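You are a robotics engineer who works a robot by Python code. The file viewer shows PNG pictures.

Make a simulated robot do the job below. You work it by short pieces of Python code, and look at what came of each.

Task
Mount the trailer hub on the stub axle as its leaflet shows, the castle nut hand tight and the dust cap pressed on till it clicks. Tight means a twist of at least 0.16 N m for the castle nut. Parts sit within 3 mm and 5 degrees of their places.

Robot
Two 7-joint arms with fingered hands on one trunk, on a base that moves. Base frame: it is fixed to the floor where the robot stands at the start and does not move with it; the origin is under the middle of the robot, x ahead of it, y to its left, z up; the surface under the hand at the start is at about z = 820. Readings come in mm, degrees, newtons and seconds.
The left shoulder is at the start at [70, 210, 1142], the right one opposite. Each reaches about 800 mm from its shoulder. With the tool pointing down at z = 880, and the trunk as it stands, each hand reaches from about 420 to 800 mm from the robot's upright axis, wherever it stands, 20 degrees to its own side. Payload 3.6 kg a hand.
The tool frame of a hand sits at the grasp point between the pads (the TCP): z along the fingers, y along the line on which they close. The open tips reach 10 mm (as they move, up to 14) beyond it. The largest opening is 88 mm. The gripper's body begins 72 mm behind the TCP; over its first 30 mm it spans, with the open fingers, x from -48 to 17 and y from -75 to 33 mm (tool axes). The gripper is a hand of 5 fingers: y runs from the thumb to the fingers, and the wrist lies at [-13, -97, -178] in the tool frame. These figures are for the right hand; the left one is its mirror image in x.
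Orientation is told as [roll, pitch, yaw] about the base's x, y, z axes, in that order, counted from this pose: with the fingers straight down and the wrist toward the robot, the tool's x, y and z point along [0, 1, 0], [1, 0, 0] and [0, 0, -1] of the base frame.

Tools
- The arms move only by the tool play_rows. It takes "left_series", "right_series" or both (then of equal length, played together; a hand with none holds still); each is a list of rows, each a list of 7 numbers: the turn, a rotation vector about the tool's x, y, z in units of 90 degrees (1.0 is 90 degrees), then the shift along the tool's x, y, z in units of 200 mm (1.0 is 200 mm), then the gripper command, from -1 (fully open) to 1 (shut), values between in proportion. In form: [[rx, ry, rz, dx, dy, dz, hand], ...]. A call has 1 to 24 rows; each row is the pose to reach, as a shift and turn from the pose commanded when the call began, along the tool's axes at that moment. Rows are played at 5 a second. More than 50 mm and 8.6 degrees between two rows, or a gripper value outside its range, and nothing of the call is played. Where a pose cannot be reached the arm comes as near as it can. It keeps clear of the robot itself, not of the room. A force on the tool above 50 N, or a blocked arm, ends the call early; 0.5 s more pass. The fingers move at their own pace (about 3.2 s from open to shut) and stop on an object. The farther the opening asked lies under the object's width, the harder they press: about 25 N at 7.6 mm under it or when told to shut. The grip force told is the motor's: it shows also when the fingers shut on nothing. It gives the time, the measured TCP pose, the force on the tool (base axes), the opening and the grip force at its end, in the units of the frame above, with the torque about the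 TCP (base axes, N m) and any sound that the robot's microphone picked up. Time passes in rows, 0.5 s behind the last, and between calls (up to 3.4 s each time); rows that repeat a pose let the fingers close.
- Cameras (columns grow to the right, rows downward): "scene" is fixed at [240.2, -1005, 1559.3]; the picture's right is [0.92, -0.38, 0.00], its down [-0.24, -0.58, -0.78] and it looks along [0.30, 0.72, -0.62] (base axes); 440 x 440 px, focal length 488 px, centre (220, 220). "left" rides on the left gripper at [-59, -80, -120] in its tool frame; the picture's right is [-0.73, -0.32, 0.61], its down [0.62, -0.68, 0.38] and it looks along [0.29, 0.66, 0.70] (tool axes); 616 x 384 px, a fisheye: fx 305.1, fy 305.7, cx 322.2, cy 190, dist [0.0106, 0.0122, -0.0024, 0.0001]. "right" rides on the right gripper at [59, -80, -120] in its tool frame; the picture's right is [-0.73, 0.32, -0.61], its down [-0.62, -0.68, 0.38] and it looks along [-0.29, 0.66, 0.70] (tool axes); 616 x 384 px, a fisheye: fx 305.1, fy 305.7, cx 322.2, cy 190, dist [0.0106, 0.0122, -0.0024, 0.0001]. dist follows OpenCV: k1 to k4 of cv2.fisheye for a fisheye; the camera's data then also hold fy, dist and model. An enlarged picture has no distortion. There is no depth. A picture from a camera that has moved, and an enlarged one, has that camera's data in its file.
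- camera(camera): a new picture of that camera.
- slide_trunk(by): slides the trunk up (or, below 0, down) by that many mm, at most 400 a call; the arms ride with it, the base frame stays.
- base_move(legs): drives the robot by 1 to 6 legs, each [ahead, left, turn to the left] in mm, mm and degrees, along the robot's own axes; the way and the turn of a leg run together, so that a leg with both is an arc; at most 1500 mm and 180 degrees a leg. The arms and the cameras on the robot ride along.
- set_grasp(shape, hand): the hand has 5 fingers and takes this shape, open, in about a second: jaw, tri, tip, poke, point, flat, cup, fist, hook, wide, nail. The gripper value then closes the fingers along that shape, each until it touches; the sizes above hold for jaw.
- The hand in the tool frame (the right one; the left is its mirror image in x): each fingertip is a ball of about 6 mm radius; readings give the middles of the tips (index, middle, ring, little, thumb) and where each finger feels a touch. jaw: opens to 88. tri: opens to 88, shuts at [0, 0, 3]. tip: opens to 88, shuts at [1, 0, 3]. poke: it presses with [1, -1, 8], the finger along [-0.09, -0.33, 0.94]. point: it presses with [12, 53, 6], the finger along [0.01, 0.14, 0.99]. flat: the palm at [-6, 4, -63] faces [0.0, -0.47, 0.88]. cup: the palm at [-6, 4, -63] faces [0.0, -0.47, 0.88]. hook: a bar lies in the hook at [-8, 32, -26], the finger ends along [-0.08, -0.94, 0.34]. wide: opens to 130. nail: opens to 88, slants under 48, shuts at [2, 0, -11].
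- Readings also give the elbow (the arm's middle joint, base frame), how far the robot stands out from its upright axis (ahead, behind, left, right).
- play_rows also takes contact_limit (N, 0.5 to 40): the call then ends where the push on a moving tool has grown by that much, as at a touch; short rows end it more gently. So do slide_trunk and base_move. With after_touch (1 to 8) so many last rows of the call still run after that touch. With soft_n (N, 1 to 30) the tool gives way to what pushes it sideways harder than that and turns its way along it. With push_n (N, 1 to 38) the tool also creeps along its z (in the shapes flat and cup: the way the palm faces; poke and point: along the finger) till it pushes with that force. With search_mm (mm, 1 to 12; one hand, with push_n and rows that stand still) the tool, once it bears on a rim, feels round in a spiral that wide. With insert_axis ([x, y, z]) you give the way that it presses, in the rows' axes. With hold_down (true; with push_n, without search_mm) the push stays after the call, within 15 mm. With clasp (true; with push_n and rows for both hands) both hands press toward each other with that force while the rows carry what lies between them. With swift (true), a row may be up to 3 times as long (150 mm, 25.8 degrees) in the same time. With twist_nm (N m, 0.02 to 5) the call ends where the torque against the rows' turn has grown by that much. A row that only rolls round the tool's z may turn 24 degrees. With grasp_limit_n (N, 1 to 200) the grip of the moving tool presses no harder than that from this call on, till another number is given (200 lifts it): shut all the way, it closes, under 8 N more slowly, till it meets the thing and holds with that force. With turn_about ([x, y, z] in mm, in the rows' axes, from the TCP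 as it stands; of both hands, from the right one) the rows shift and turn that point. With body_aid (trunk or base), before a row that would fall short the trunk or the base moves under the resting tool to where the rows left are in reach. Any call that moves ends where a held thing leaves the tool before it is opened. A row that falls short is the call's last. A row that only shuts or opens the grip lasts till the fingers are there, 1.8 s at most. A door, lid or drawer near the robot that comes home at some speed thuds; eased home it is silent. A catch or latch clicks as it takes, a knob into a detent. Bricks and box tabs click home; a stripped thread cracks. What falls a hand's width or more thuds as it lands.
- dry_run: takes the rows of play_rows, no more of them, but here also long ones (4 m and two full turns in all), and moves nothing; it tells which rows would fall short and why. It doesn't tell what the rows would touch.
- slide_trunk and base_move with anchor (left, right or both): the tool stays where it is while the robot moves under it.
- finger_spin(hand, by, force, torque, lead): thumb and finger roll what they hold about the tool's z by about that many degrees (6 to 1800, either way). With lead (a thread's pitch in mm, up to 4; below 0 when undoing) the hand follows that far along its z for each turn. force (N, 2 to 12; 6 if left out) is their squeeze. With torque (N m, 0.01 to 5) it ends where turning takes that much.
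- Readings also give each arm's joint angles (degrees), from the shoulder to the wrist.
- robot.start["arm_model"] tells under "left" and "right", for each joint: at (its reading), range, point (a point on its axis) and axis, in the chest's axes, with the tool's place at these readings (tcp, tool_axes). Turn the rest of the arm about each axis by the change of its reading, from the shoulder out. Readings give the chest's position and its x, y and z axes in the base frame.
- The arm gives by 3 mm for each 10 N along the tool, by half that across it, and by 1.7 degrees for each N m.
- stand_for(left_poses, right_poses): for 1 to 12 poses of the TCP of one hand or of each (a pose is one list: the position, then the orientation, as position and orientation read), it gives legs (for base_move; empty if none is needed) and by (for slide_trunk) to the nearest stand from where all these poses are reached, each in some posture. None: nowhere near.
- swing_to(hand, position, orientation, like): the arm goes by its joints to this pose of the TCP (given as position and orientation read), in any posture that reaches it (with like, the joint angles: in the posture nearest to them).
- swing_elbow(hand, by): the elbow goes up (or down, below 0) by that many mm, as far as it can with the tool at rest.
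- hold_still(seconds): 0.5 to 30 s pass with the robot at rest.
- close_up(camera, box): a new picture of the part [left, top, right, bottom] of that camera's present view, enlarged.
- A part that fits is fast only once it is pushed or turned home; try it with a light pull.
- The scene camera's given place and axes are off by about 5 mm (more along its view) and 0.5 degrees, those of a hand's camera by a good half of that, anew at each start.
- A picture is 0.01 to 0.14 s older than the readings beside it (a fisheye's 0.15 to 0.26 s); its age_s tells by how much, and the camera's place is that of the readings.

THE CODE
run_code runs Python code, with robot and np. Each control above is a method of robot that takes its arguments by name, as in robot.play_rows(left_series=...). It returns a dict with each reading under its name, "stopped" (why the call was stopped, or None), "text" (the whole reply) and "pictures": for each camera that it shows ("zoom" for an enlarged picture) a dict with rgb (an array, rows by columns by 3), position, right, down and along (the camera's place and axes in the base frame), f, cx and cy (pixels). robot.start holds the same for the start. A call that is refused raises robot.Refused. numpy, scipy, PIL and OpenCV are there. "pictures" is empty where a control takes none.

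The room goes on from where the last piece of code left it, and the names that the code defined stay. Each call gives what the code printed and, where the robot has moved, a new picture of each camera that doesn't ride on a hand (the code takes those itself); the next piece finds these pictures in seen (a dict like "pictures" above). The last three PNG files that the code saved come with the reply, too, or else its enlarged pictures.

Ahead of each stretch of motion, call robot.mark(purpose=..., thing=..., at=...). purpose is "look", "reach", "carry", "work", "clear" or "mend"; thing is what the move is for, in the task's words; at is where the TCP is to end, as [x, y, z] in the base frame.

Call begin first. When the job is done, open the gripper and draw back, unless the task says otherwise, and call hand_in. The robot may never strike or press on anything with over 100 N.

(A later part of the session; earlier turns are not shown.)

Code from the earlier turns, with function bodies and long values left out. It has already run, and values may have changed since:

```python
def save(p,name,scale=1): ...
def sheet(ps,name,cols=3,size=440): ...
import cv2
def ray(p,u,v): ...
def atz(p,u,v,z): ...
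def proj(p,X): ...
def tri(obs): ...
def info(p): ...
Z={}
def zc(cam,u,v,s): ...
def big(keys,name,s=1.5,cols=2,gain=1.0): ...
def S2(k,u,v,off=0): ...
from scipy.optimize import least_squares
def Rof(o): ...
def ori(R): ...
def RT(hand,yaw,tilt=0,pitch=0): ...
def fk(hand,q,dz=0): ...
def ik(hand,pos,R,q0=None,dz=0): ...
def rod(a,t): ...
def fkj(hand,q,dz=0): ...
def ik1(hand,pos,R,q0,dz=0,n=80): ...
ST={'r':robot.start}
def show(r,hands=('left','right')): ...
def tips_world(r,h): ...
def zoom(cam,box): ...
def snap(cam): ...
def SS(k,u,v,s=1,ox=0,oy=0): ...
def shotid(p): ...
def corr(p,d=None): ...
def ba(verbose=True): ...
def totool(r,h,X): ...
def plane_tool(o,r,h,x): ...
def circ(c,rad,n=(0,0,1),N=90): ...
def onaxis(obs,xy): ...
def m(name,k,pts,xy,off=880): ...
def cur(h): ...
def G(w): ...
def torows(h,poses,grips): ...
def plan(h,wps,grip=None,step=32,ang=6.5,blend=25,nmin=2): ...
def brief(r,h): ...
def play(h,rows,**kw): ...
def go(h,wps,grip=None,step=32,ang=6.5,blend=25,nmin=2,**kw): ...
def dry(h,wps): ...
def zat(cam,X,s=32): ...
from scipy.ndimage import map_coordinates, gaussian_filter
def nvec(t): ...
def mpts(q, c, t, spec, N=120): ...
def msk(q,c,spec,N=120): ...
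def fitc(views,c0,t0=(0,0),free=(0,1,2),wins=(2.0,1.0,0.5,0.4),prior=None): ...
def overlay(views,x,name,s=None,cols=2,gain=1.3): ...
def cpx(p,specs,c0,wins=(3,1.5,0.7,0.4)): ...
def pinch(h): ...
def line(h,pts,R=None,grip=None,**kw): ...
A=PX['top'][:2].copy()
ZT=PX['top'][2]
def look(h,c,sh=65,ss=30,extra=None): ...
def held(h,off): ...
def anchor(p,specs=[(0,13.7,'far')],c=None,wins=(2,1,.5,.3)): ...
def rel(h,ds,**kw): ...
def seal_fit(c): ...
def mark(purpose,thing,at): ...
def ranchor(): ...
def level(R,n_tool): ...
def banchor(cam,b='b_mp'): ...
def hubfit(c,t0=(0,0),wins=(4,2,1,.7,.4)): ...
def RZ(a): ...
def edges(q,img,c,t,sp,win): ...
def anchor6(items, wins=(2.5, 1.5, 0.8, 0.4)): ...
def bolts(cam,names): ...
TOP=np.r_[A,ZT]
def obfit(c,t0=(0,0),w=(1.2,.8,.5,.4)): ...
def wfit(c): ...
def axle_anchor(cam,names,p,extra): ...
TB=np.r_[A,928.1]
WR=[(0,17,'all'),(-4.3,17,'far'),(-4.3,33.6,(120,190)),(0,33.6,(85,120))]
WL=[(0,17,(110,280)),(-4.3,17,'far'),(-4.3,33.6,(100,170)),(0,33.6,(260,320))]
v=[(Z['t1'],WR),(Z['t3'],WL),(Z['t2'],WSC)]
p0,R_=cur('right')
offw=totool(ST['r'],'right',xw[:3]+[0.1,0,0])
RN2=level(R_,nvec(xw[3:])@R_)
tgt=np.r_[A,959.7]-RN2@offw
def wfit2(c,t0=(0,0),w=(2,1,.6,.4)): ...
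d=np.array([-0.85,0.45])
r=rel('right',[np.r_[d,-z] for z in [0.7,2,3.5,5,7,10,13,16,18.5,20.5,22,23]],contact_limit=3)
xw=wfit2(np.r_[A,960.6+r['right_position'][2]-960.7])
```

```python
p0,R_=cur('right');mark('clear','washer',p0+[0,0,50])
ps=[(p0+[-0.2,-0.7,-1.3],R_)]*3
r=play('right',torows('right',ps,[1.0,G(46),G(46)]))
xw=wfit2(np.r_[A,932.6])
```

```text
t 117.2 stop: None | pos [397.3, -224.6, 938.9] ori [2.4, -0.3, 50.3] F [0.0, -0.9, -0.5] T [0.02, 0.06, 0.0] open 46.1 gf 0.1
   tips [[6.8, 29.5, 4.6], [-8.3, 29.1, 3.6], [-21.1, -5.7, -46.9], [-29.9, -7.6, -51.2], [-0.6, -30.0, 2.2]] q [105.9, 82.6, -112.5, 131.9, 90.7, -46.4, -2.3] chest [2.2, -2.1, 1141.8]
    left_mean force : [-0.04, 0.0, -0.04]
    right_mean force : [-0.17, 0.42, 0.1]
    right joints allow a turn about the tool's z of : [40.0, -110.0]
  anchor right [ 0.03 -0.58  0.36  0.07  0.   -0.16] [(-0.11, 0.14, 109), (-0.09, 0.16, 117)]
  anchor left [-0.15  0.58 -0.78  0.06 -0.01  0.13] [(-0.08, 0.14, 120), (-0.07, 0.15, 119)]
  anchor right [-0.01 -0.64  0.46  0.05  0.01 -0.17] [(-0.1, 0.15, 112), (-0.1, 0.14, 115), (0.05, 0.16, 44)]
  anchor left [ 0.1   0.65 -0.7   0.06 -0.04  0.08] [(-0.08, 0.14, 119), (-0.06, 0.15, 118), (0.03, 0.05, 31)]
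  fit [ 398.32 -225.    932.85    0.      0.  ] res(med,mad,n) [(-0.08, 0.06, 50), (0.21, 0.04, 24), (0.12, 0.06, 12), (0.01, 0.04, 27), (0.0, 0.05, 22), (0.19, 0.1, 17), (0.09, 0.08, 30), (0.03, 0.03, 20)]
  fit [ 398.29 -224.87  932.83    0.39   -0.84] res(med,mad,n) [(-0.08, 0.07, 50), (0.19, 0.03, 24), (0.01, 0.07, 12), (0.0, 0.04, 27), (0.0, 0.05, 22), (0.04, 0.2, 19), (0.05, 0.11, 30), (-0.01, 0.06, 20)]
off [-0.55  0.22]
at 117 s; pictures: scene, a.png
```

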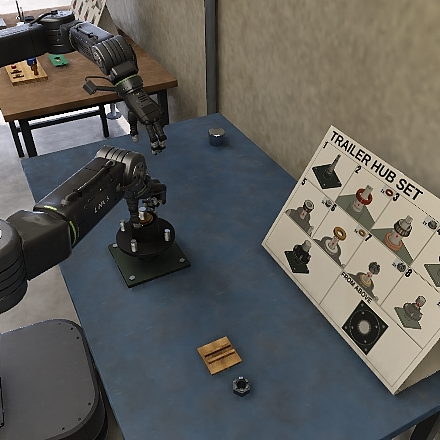

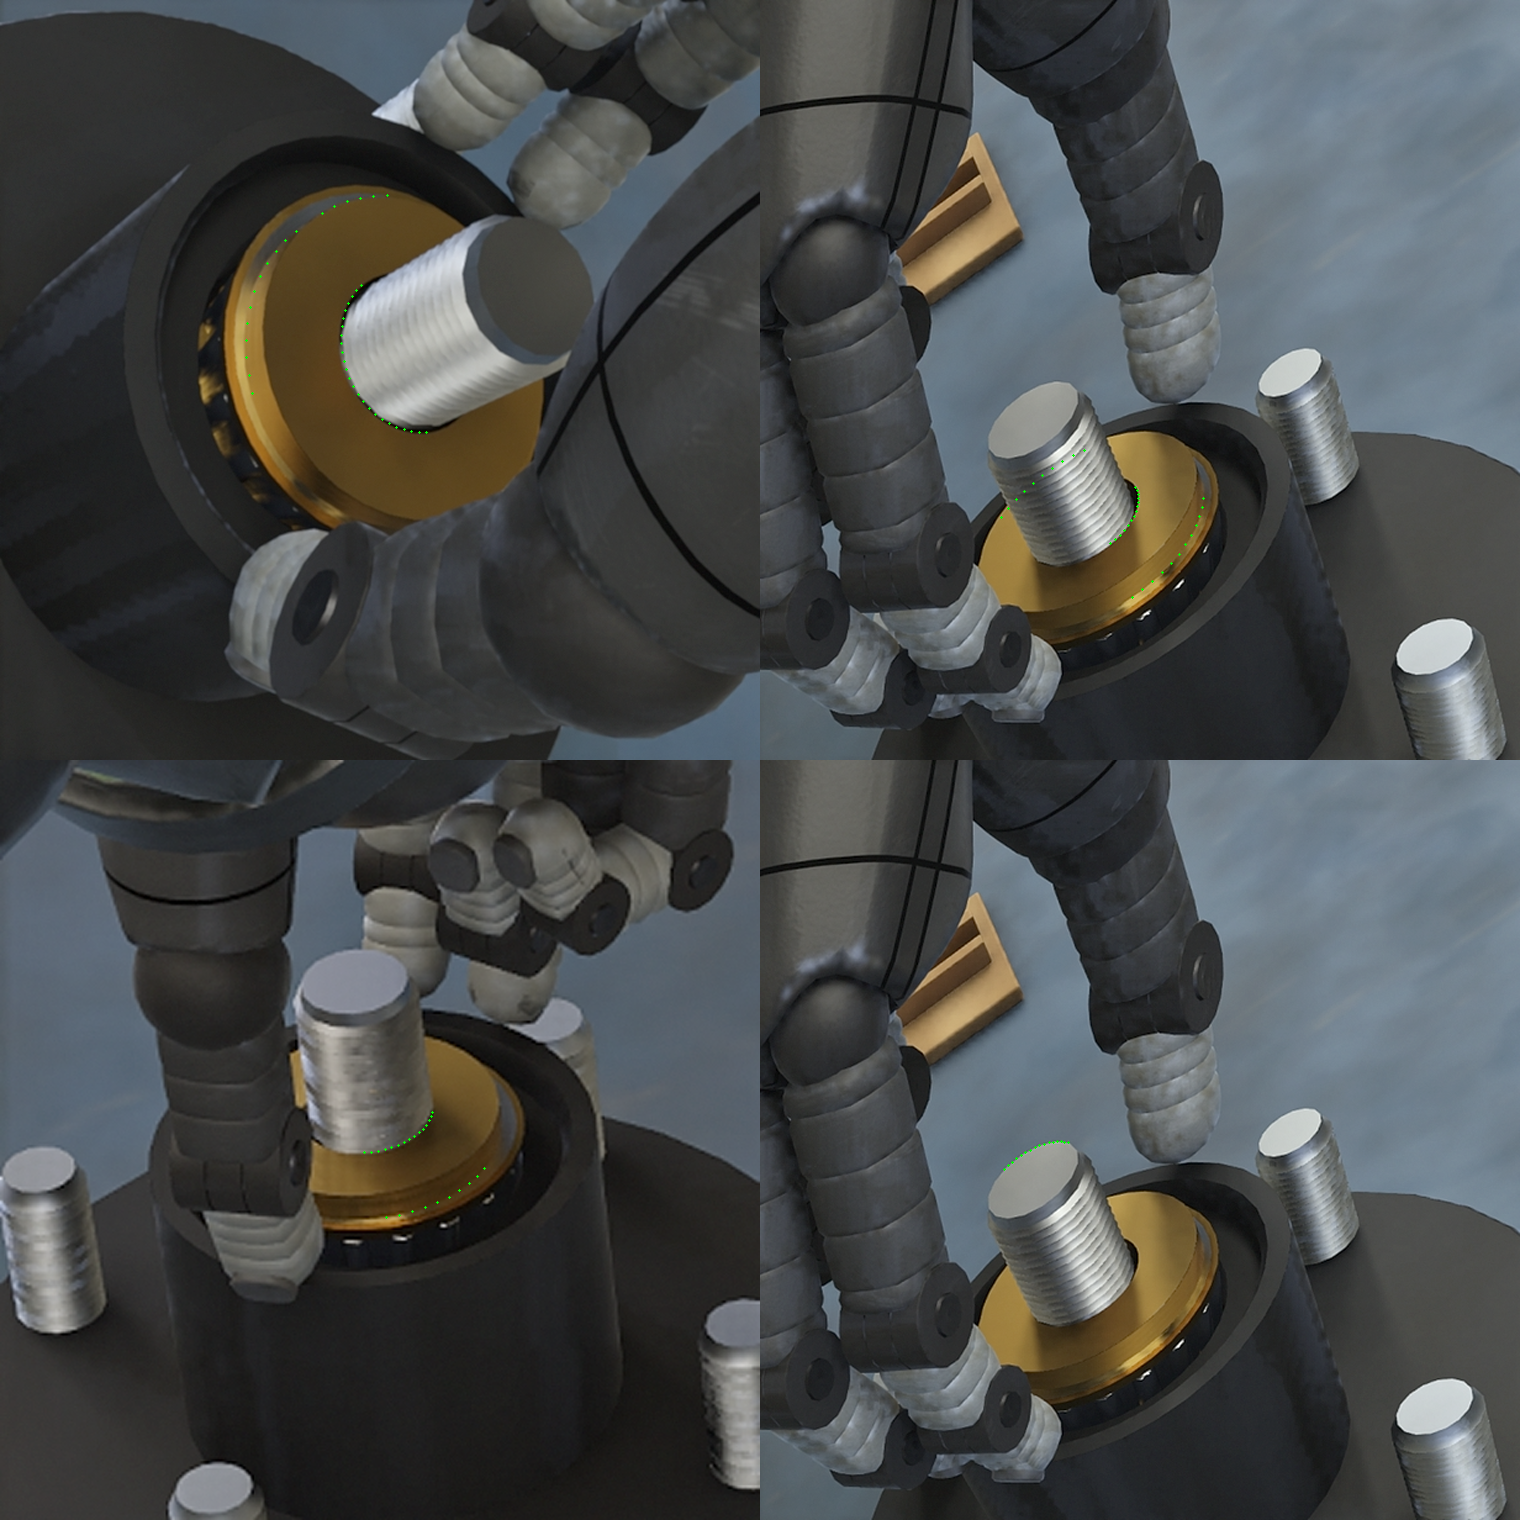

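```python
N0=np.array([451.3,-596.5,832.0]);RNu=RT('right',40)
p0,R_=cur('right')
rows=plan('right',[(p0+[0,0,55],R_),([415,-340,985],RT('right',46)),(N0+[0,0,90],RNu)],step=30,blend=16)
t=robot.dry_run(right_series=rows)['text'];print(t)
if t.startswith('every'):
    mark('reach','castle nut',N0)
    r=play('right',rows)
    r=robot.set_grasp(shape='tip',hand='right');brief(r,'right')
    r=go('right',[(N0+[0,0,24],RNu)],grip=G(42),step=13)
    Z['t1']=zat('right',N0,55);Z['t2']=zat('scene',N0+[0,0,10],30)
    big(['t1'],'a.png',1.5,1,1.3);big(['t2'],'b.png',2,1,1.3)
```

```text
every row is in reach
right fingertips at the last pose, as now bent (base frame): [[469.0, -573.0, 917.0], [479.0, -584.0, 918.0], [461.0, -617.0, 968.0], [466.0, -624.0, 973.0], [429.0, -616.0, 919.0]]
t 121.2 stop: None | pos [451.9, -598.7, 920.1] ori [-0.1, -0.1, 40.2] F [0.6, 0.3, 0.6] T [0.01, -0.02, 0.0] open 46.1 gf 0.0
   tips [[6.8, 29.5, 4.6], [-8.3, 29.1, 3.6], [-20.9, -5.8, -46.1], [-29.9, -7.6, -51.2], [-0.6, -30.0, 2.2]] q [94.4, 82.3, -105.0, 55.4, 132.9, -69.7, -77.1] chest [3.4, -1.3, 1142.3]
    right joints allow a turn about the tool's z of : [120.0, -10.0]
t 122.1 stop: None | pos [451.8, -599.0, 919.9] ori [-0.1, -0.1, 40.2] F [-0.1, -0.1, 0.2] T [0.01, 0.03, 0.0] open 82.5 gf 0.0
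   tips [[-0.4, 48.3, 2.1], [-7.8, -3.8, -37.8], [-20.9, -5.8, -46.1], [-29.9, -7.6, -51.2], [-0.1, -49.5, 2.1]] q [94.4, 82.3, -105.0, 55.4, 132.9, -69.7, -77.0] chest [3.4, -1.4, 1142.3]
t 124.2 stop: None | pos [451.1, -595.7, 855.8] ori [0.0, 0.1, 39.7] F [-1.2, 0.2, -0.9] T [0.0, 0.0, 0.0] open 41.8 gf 0.0
   tips [[-0.1, 26.8, 2.7], [-8.3, -3.2, -39.0], [-20.9, -5.8, -46.1], [-29.9, -7.6, -51.2], [0.1, -27.0, 2.3]] q [83.0, 79.5, -105.9, 52.8, 142.4, -62.0, -84.6] chest [3.4, -1.3, 1142.3]
    right joints allow a turn about the tool's z of : [40.0, -20.0]
at 124 s; pictures: scene, a.png, b.png
```

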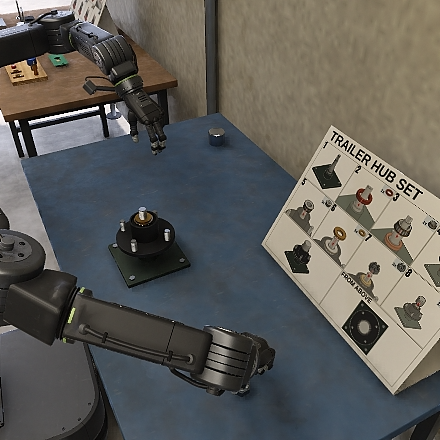

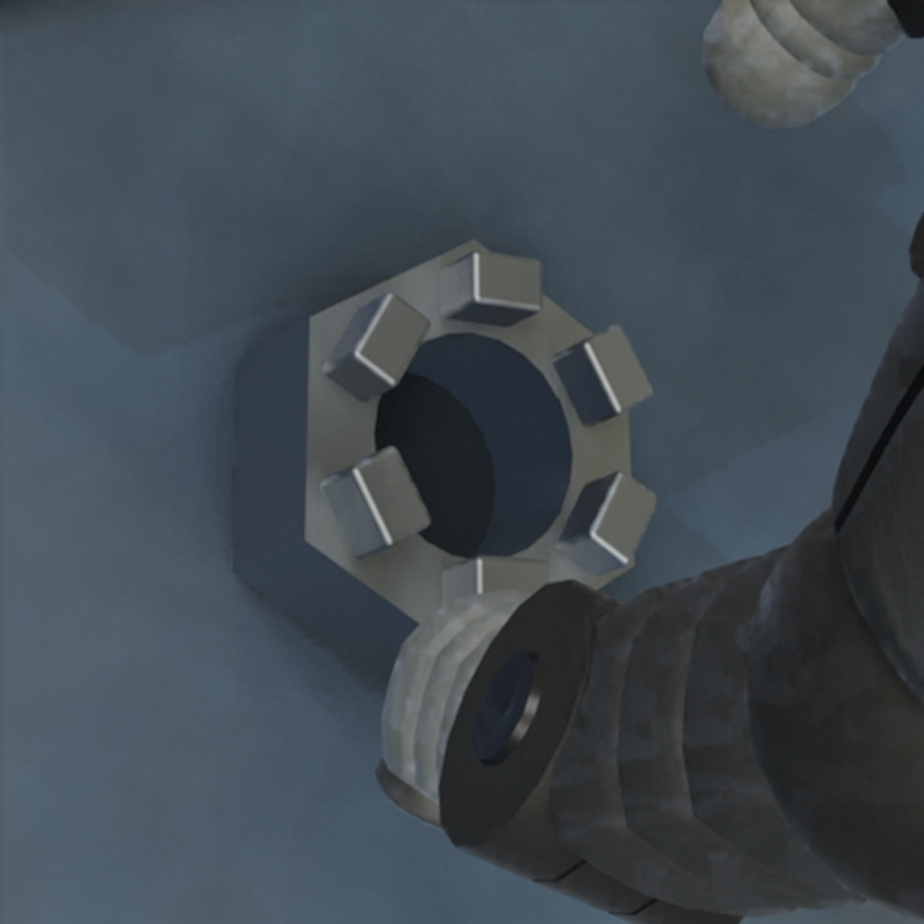

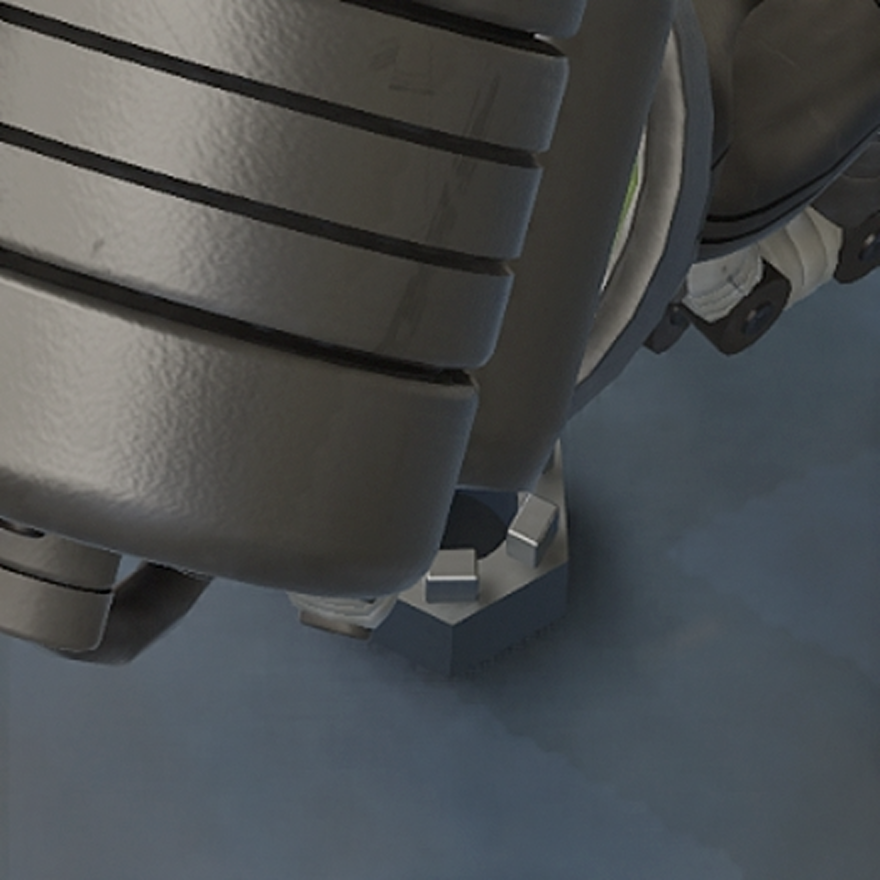

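```python
def hexpt(x,k,top): # x: cx,cy,ztop,phi,R,h
    a=np.radians(x[3]+60*k);return np.array([x[0]+x[4]*np.cos(a),x[1]+x[4]*np.sin(a),x[2]-(0 if top else x[5])])
So=[(4,1,659,819),(3,1,542,765),(5,1,767,759),(2,1,538,651),(0,1,762,646),(4,0,657,870),(3,0,542,815),(5,0,765,808)]
Ro=[(2,1,310,316),(1,1,475,239),(3,1,305,538),(5,1,634,563),(2,0,237,372),(3,0,234,571)]
qs=corr(Z['S_nut']);qr=corr(Z['t1'])
def fs(x): return np.concatenate([proj(qs,hexpt(x,k,t))[0]-S2('S_nut',u,v)[1:] for k,t,u,v in So]+[[(x[2]-x[5]-819.9)*10]])
s=least_squares(fs,[451,-596,831,10,16,11]);print(s.x.round(2),s.fun.round(1));xn=s.x
def fr(y): return np.concatenate([proj(qr,hexpt(np.r_[y,xn[4:]],k,t))[0]-SS('t1',u,v,1.5)[1:] for k,t,u,v in Ro]+[[(y[2]-xn[2])*1]])
s=least_squares(fr,xn[:4]);print(s.x.round(2),s.fun.round(1));xr=s.x;print(totool(ST['r'],'right',xr[:3]))
print(onaxis([SS('t1',u,v,1.5) for u,v in [(470,333),(572,450),(480,557),(375,425),(545,375)]],xr[:2]))
print(onaxis([S2('S_nut',u,v) for u,v in [(647,600),(729,639),(734,723),(657,762),(573,724),(571,640)]],xn[:2]))
```

```text
[ 451.57 -596.93  830.62    8.45   15.65   10.72] [ 0.2  1.   0.7 -0.2  0.5  0.4 -0.  -0.7 -1.4 -0.5  0.1  0.   0.1 -0.6 -0.1  0.6 -0. ]
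[ 451.17 -597.39  830.81    8.72] [-1.1  2.8 -2.4  1.   0.2  3.  -0.5  0.7  2.7 -9.   1.   1.   0.2]
[-1.34515139 -0.97961743 24.98810924]
('z 831.1 dia 16.6', array([ 0. , -0. , -0.2,  0.1,  0.1]))
('z 835.5 dia 22.3', array([-0. , -0.1,  0. , -0.2,  0.3,  0.1]))
at 124 s; pictures: none, as the robot has not moved
```

```python
RNu=RT('right',38.7);tgt=np.r_[xr[:2],830.9]
r=line('right',[tgt+[0,0,d] for d in [20,12,5.5,2,0.5,0]],RNu)
_mpts0=mpts
def hexring(c,t,phi,dz,N=120):
    n=nvec(t);a=np.array([1,0,0.])-n*n[0];a/=np.linalg.norm(a);b=np.cross(n,a)
    th=np.linspace(0,360,N,endpoint=False);rad=13.55/np.cos(np.radians((th-phi)%60-30));th=np.radians(th)
    return np.array(c)+n*dz+rad[:,None]*(np.outer(np.cos(th),a)+np.outer(np.sin(th),b))
def nut_edges(x):
    # x: cx,cy,ztop,tx,ty,phi ; returns 3D sample points, tangents and the two face normals
    n=nvec(x[3:5]);a=np.array([1,0,0.])-n*n[0];a/=np.linalg.norm(a);b=np.cross(n,a);M=np.stack([a,b,n],1)@RZ(x[5]);out=[]
    for k in range(6):
        c0=15.65*np.array([np.cos(k*np.pi/3),np.sin(k*np.pi/3),0]);c1=15.65*np.array([np.cos((k+1)*np.pi/3),np.sin((k+1)*np.pi/3),0]);fn=(c0+c1)/np.linalg.norm(c0+c1)
        for f in np.linspace(.08,.92,10):
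            p=c0+(c1-c0)*f;out.append(np.r_[p,c1-c0,fn,0]);out.append(np.r_[p-[0,0,10.7],c1-c0,fn,1])
        for f in np.linspace(.12,.88,7): out.append(np.r_[c0-[0,0,10.7*f],0,0,1,c0/15.65,2])
    for th in np.radians(np.arange(0,360,6)):
        e=np.array([np.cos(th),np.sin(th),0]);out.append(np.r_[8.3*e,-e[1],e[0],0,-e,3]);out.append(np.r_[8.3*e-[0,0,10.7],-e[1],e[0],0,-e,4])
    o=np.array(out);return o[:,:3]@M.T+x[:3],o[:,3:6]@M.T,o[:,6:9]@M.T,o[:,9]
def nut_vis(q,x):
    X,T,Nn,ty=nut_edges(x);w=q['position']-X;w[:,2]=0;w/=np.linalg.norm(w,axis=1)[:,None];dt=(w*Nn).sum(1)
    return ((ty==0)&(dt>-0.3))|((ty==1)&(dt>0.15))|((ty==2)&(dt>-0.4))|((ty==3)&(dt>-0.2))|((ty==4)&(dt>0.75))
def nutfit(pics,x0,free=range(6),wins=(2,1,.6,.4),name='a.png'):
    x=np.array(x0,float);free=list(free);V=[(corr(p),gaussian_filter(np.sqrt(p['rgb']/255.)*255,(0.8,0.8,0))) for p in pics];xi=x.copy()
    for win in wins:
        E=[];X,T,Nn,ty=nut_edges(x)
        for q,img in V:
            uv=proj(q,X);tn=proj(q,X+0.01*T)-uv;nn=np.stack([tn[:,1],-tn[:,0]],1);nn/=np.linalg.norm(nn,axis=1)[:,None]
            sc_=q['f']/((x[:3]-q['position'])@q['along']);s=np.arange(-win*sc_-1,win*sc_+1.01,0.25);pts=uv[:,None]+nn[:,None]*s[None,:,None]
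            pr=np.stack([map_coordinates(img[...,k],[pts[...,1],pts[...,0]],order=1,mode='nearest') for k in range(3)],-1)
            g=np.linalg.norm(pr[:,4:]-pr[:,:-4],axis=2);ss=s[2:-2];j=(np.sqrt(g)*np.exp(-0.5*(ss/(win*sc_*1.2))**2)).argmax(1);gm=g[np.arange(len(j)),j]
            ok=nut_vis(q,x)&(gm>1.5)&(j>0)&(j<len(ss)-1);E.append((q,ok,(uv+nn*ss[j][:,None])[ok],nn[ok],sc_))
        def res(y,split=False):
            xx=x.copy();xx[free]=y;X=nut_edges(xx)[0];o=[((proj(q,X[ok])-e)*n_).sum(1)/s_ for q,ok,e,n_,s_ in E]
            return o if split else np.concatenate(o+[(y-xi[free])*0.02])
        x[free]=least_squares(res,x[free],loss='cauchy',f_scale=max(.12,win/5)).x
    print('  nut',x.round(2),[(round(float(np.median(np.abs(o))),2),len(o)) for o in res(x[free],True)])
    ims=[]
    for p,(q,_) in zip(pics,V):
        k=760/p['rgb'].shape[1];a=cv2.resize((255*(p['rgb']/255.)**(1/1.4)).astype(np.uint8),None,fx=k,fy=k,interpolation=cv2.INTER_CUBIC)
        for u,v in ((proj(q,nut_edges(x)[0])+.5)*k-.5)[nut_vis(q,x)]: cv2.circle(a,(int(round(u)),int(round(v))),1,(0,255,0),-1)
        ims.append({'rgb':a})
    sheet(ims,name,min(2,len(ims)));return x
xn=nutfit([zat('right',N0,55)],np.r_[xr[:3],0,0,8.6],free=(0,1,2,5),wins=(2.5,1.5,1,.6,.4));tn_=totool(ST['r'],'right',xn[:3]);print(tn_)
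```

```text
t 125.6 stop: None | pos [451.8, -596.6, 830.9] ori [0.0, 0.0, 38.6] F [-1.1, 0.6, 0.3] T [0.01, 0.01, 0.0] open 41.8 gf 0.2
   tips [[-0.1, 26.8, 2.7], [-8.3, -3.2, -39.0], [-20.9, -5.8, -46.1], [-29.9, -7.6, -51.2], [0.1, -27.0, 2.3]] q [78.0, 77.7, -105.5, 50.3, 146.8, -59.7, -87.7] chest [3.5, -1.4, 1142.3]
    right joints allow a turn about the tool's z of : [40.0, -20.0]
  nut [ 450.97 -596.51  830.43    0.      0.      8.23] [(0.04, 128)]
[ 0.58825034 -0.58873101  0.46938195]
at 126 s; pictures: scene, a.png
```

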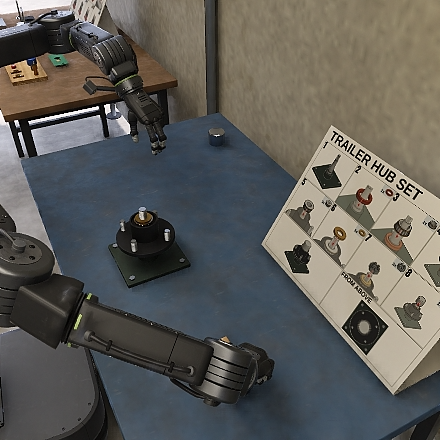

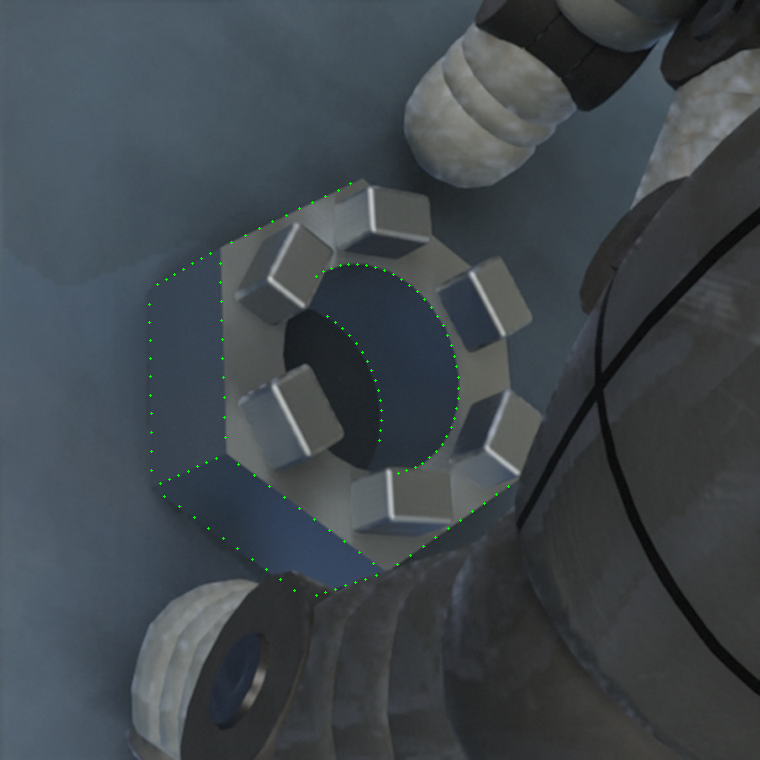

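```python
dv=cur('right')[1]@np.array([0.5,-0.5,0.9])
r=rel('right',[dv]*6,grip=1.0,grasp_limit_n=10)
xn=nutfit([zat('right',N0,55)],xn,wins=(2,1.2,.8,.6,.4));tn_=totool(ST['r'],'right',xn[:3]);print(tn_)
```

```text
t 127.4 stop: None | pos [450.0, -596.4, 830.1] ori [0.0, 0.1, 38.7] F [0.7, -0.3, 0.3] T [0.01, -0.01, -0.01] open 22.2 gf 9.9
   tips [[0.5, 16.6, 2.5], [-6.9, -3.2, -44.9], [-19.1, -5.9, -51.2], [-30.5, -6.6, -55.8], [0.4, -17.6, 1.9]] q [77.9, 77.8, -105.5, 50.6, 146.7, -59.4, -87.6] chest [3.5, -1.4, 1142.3]
    left_mean force : [-0.08, 0.06, 0.19]
    right_mean force : [-0.13, 0.04, 0.2]
    right_touch : [[0.5, 13.2, 2.5], None, None, None, [0.5, -14.6, 2.4]]
    right joints allow a turn about the tool's z of : [40.0, -20.0]
  nut [ 451.24 -596.87  832.36    1.28    0.19    8.09] [(0.04, 121)]
[-1.14401297  0.66520634 -2.26299225]
at 127 s; pictures: scene, a.png
```

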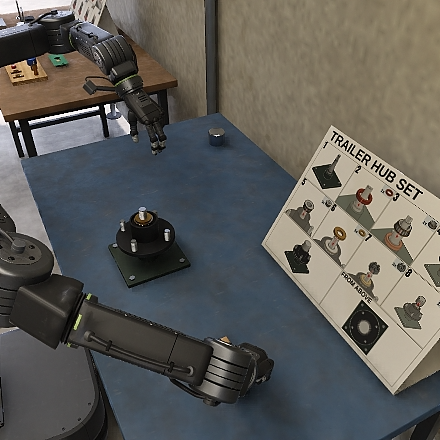

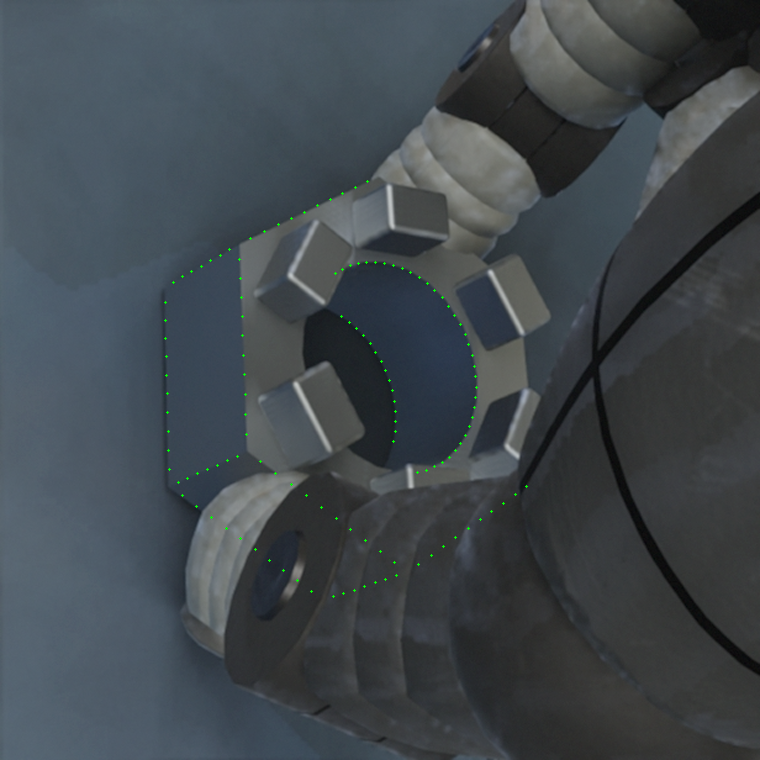

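```python
offn=np.array([-0.8,0.6,-1.0]);RN=RT('right',50)
p0,R_=cur('right');tgt=np.r_[A,ZT+10.7+7]-RN@offn
rows=plan('right',[(p0+[0,0,45],R_),([410,-300,986],RN),(tgt+[0,0,14],RN),(tgt,RN)],step=26,blend=16)
t=robot.dry_run(right_series=rows)['text'];print(t)
WSH=np.r_[398.3,-224.95,932.85]
def nutlook(x0,w=(3,1.5,1,.6,.4),free=range(6)):
    c=np.array(x0[:3])
    Z['t1']=zat('right',c-[0,0,10],62);u,v_=proj(corr(snap('left')),c)[0];Z['t3']=zoom('left',[u-50,0,u+50,62]);Z['t2']=zat('scene',c-[0,0,10],20)
    anchor6(bolts('right',['b_mm','b_mp']));anchor6(bolts('left',['b_pp','b_mp']))
    x=nutfit([Z['t1'],Z['t3'],Z['t2']],x0,wins=w,free=free);print('off',(x[:2]-A).round(2),'bottom',((x[:3]-10.7*nvec(x[3:5]))-TOP).round(2),'tool',totool(ST['r'],'right',x[:3]).round(1));return x
if t.startswith('every'):
    mark('carry','castle nut',np.r_[A,962])
    r=play('right',rows)
    c=held('right',offn);print(c)
    xn=nutlook(np.r_[c,0,0,8.1+11.3])
```

```text
every row is in reach
right fingertips at the last pose, as now bent (base frame): [[409.0, -212.0, 969.0], [401.0, -232.0, 1017.0], [410.0, -242.0, 1023.0], [417.0, -249.0, 1028.0], [386.0, -239.0, 970.0]]
t 132.1 stop: None | pos [398.3, -224.2, 973.4] ori [0.1, 0.0, 50.1] F [-0.4, -0.4, -0.2] T [0.0, 0.02, -0.02] open 21.5 gf 10.4
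   tips [[1.3, 17.4, 3.7], [-6.6, -1.3, -49.0], [-20.8, -3.1, -55.3], [-31.1, -3.6, -59.5], [0.4, -17.6, 1.9]] q [87.6, 83.3, -85.2, 133.7, 91.1, -54.8, 0.3] chest [2.0, -1.5, 1141.3]
    right_touch : [[1.2, 13.1, 3.5], None, None, None, [-0.1, -13.8, 2.8]]
    right joints allow a turn about the tool's z of : [30.0, -100.0]
[ 399.29993992 -224.25397937  974.39860221]
  anchor right [ 0.19  1.06  0.73 -0.02  0.04 -0.18] [(-0.09, 0.15, 115), (-0.08, 0.14, 118)]
  anchor left [-0.12  0.59 -0.71  0.07 -0.01  0.12] [(-0.07, 0.14, 118), (-0.09, 0.12, 118)]
  nut [ 398.73 -224.63  973.41    1.71    0.47   21.31] [(0.06, 121), (0.14, 115), (0.09, 117)]
off [-0.11  0.46] bottom [-0.43  0.37  8.8 ] tool [-0.6 -0.1 -0. ]
at 132 s; pictures: scene, a.png
```

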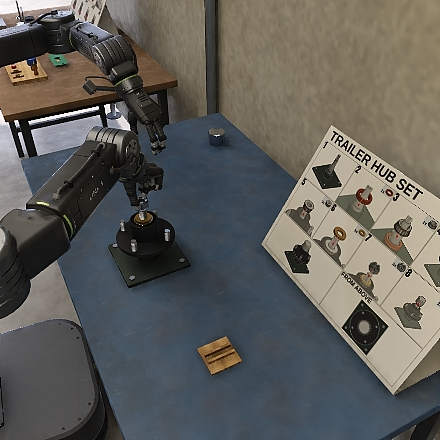

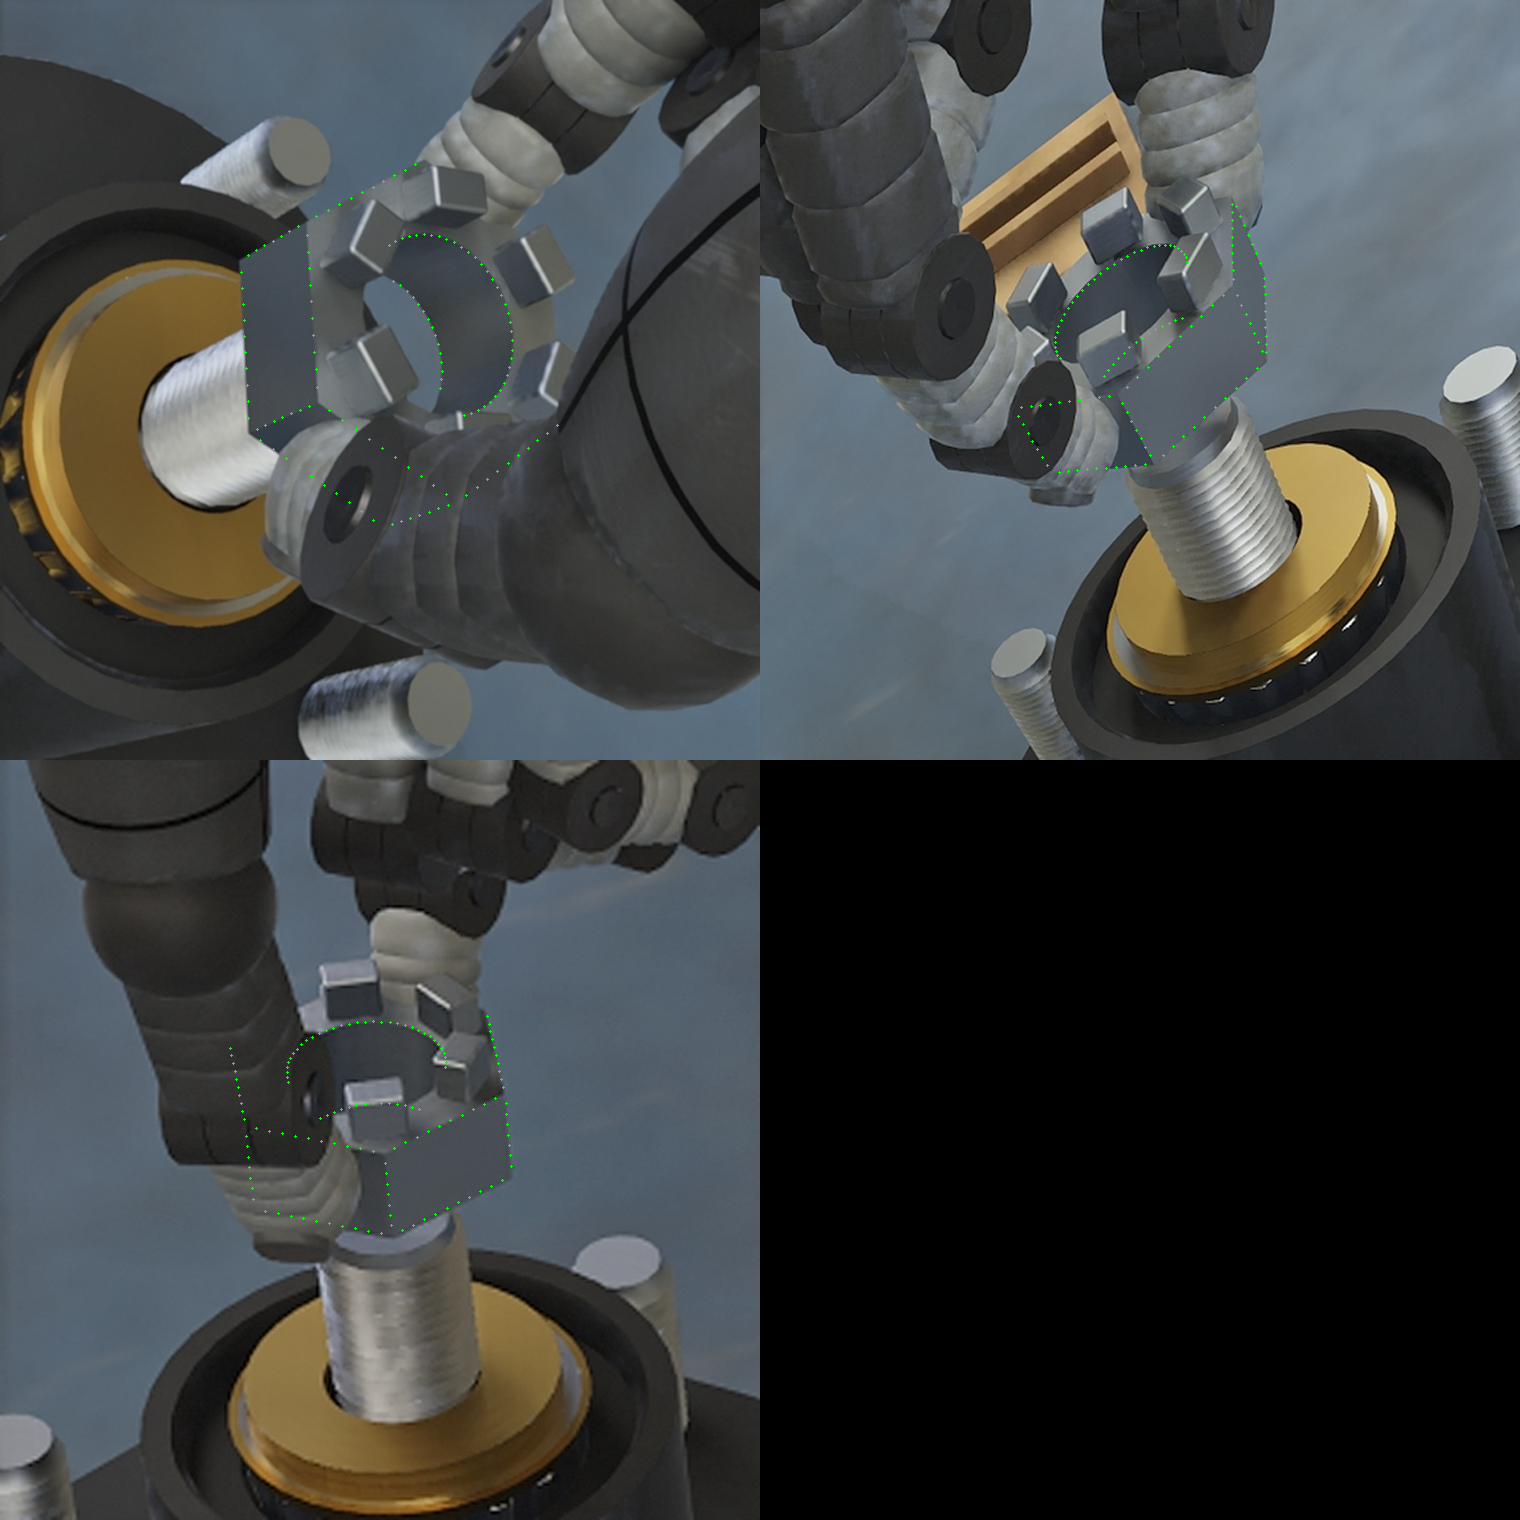

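```python
z0=cur('right')[0][2]
r=rel('right',[[0.2,-0.4,-z] for z in [2.5,5,7,8.2,9.2,10.2,11.2,12.2,13.2,14.2,15.2,16.2,17.2,18.2]],contact_limit=2.5)
x0=xn.copy();x0[:2]=A;x0[2]+=cur('right')[0][2]-z0
xn=nutlook(x0)
```

```text
t 135.4 stop: None | pos [398.6, -225.9, 955.7] ori [0.0, -0.1, 50.1] F [-0.7, 1.1, 0.4] T [0.03, -0.01, 0.02] open 20.2 gf 9.6
   tips [[-0.1, 15.9, 3.9], [-6.6, -1.3, -49.0], [-20.8, -3.1, -55.3], [-31.1, -3.6, -59.5], [1.5, -18.3, 3.2]] q [85.1, 83.6, -86.7, 133.5, 88.6, -52.1, -0.3] chest [1.9, -1.2, 1141.3]
    right_touch : [[-0.1, 13.2, 2.7], None, None, None, [1.3, -13.9, 3.6]]
    right joints allow a turn about the tool's z of : [30.0, -110.0]
  anchor right [-0.   -0.08  0.26  0.03  0.02 -0.06] [(-0.1, 0.13, 113), (-0.1, 0.13, 113)]
  anchor left [-0.11  0.62 -0.73  0.06 -0.01  0.12] [(-0.08, 0.14, 119), (-0.09, 0.15, 119)]
  nut [ 398.77 -225.73  954.63    1.04   -0.79   16.41] [(0.07, 106), (0.09, 125), (0.08, 116)]
off [-0.07 -0.64] bottom [-0.27 -0.49 -9.98] tool [-0.   0.2  1.1]
at 135 s; pictures: scene, a.png
```

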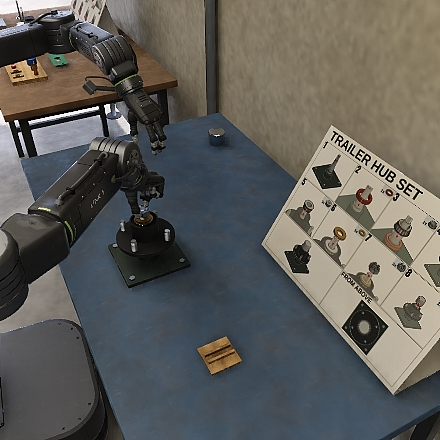

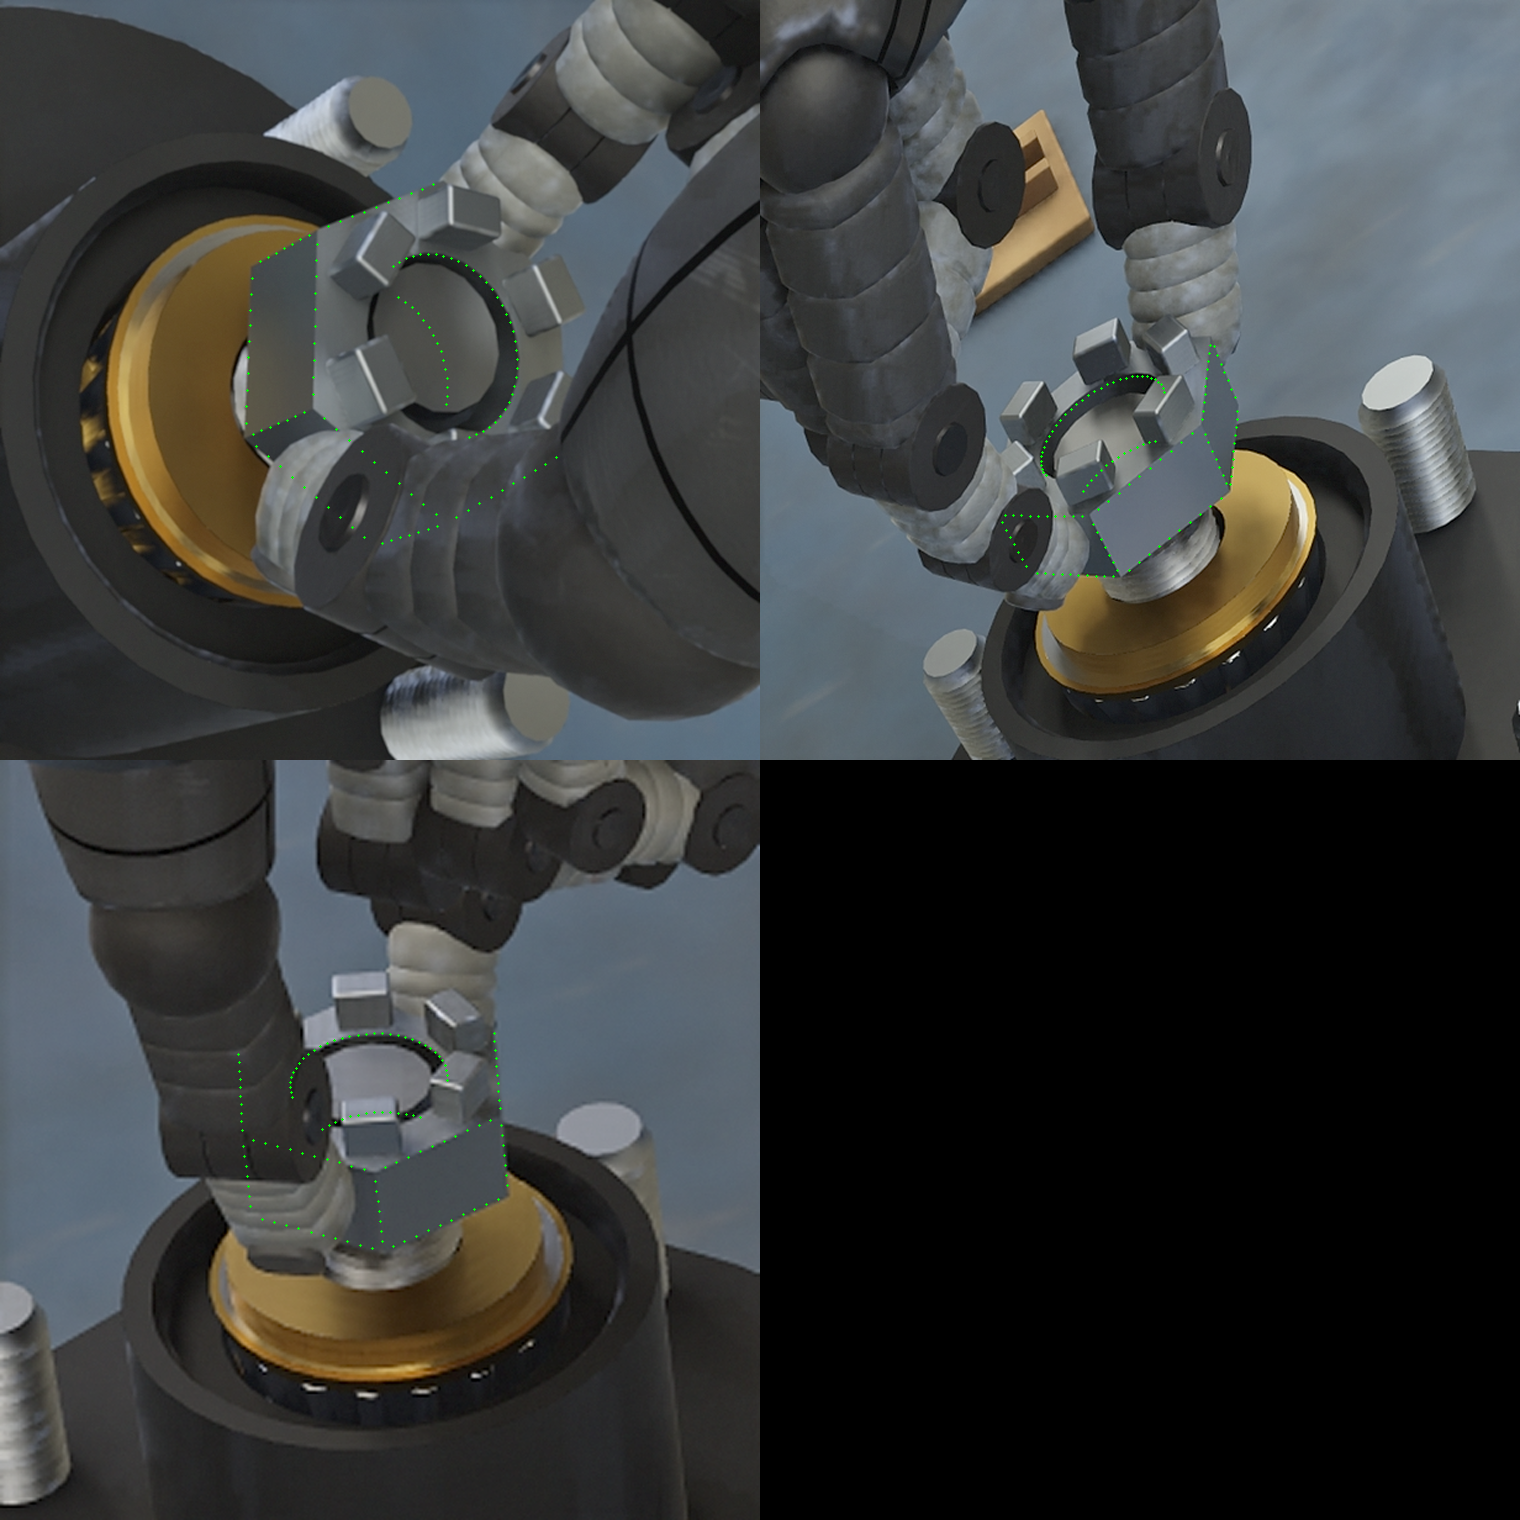

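```python
z0=cur('right')[0][2]
r=rel('right',[[0.1,0.5,-z] for z in [1,2,3,4,5,6,7,8,9,10,11,11.8]],contact_limit=2.5)
x0=xn.copy();x0[:2]=A;x0[2]+=cur('right')[0][2]-z0
xn=nutlook(x0)
```

```text
t 137.3 stop: stopped in row 7 (right hand): the force on the tool changed by as much as was asked; the commanded pose now lies on the row's line, as far along as the tool got | pos [398.7, -225.0, 950.6] ori [0.1, 0.0, 50.1] F [-1.4, -0.2, 0.6] T [-0.01, 0.0, 0.01] open 20.0 gf 10.0
   tips [[-0.1, 15.9, 3.9], [-6.6, -1.3, -49.0], [-20.8, -3.1, -55.3], [-31.1, -3.6, -59.5], [-1.0, -17.4, 2.7]] q [84.5, 83.2, -87.0, 133.6, 87.5, -51.6, 0.4] chest [1.6, -1.7, 1141.2]
    right_touch : [[0.2, 12.9, 2.8], None, None, None, [0.1, -14.3, 3.3]]
    right joints allow a turn about the tool's z of : [30.0, -110.0]
    stopped in row 7 (right hand) : the force on the tool changed by as much as was asked; the commanded pose now lies on the row's line, as far along as the tool got
  anchor right [-1.    1.    0.17 -0.   -0.04 -0.19] [(-0.1, 0.15, 114), (-0.1, 0.14, 115)]
  anchor left [-0.17  0.81 -0.97  0.06 -0.01  0.12] [(-0.08, 0.14, 120), (-0.08, 0.14, 118)]
  nut [ 398.81 -225.01  950.25    0.31    0.54   18.68] [(0.07, 96), (0.07, 104), (0.11, 103)]
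off [-0.03  0.08] bottom [ -0.09  -0.02 -14.36] tool [-0.1  0.1  0.4]
at 137 s; pictures: scene, a.png
```

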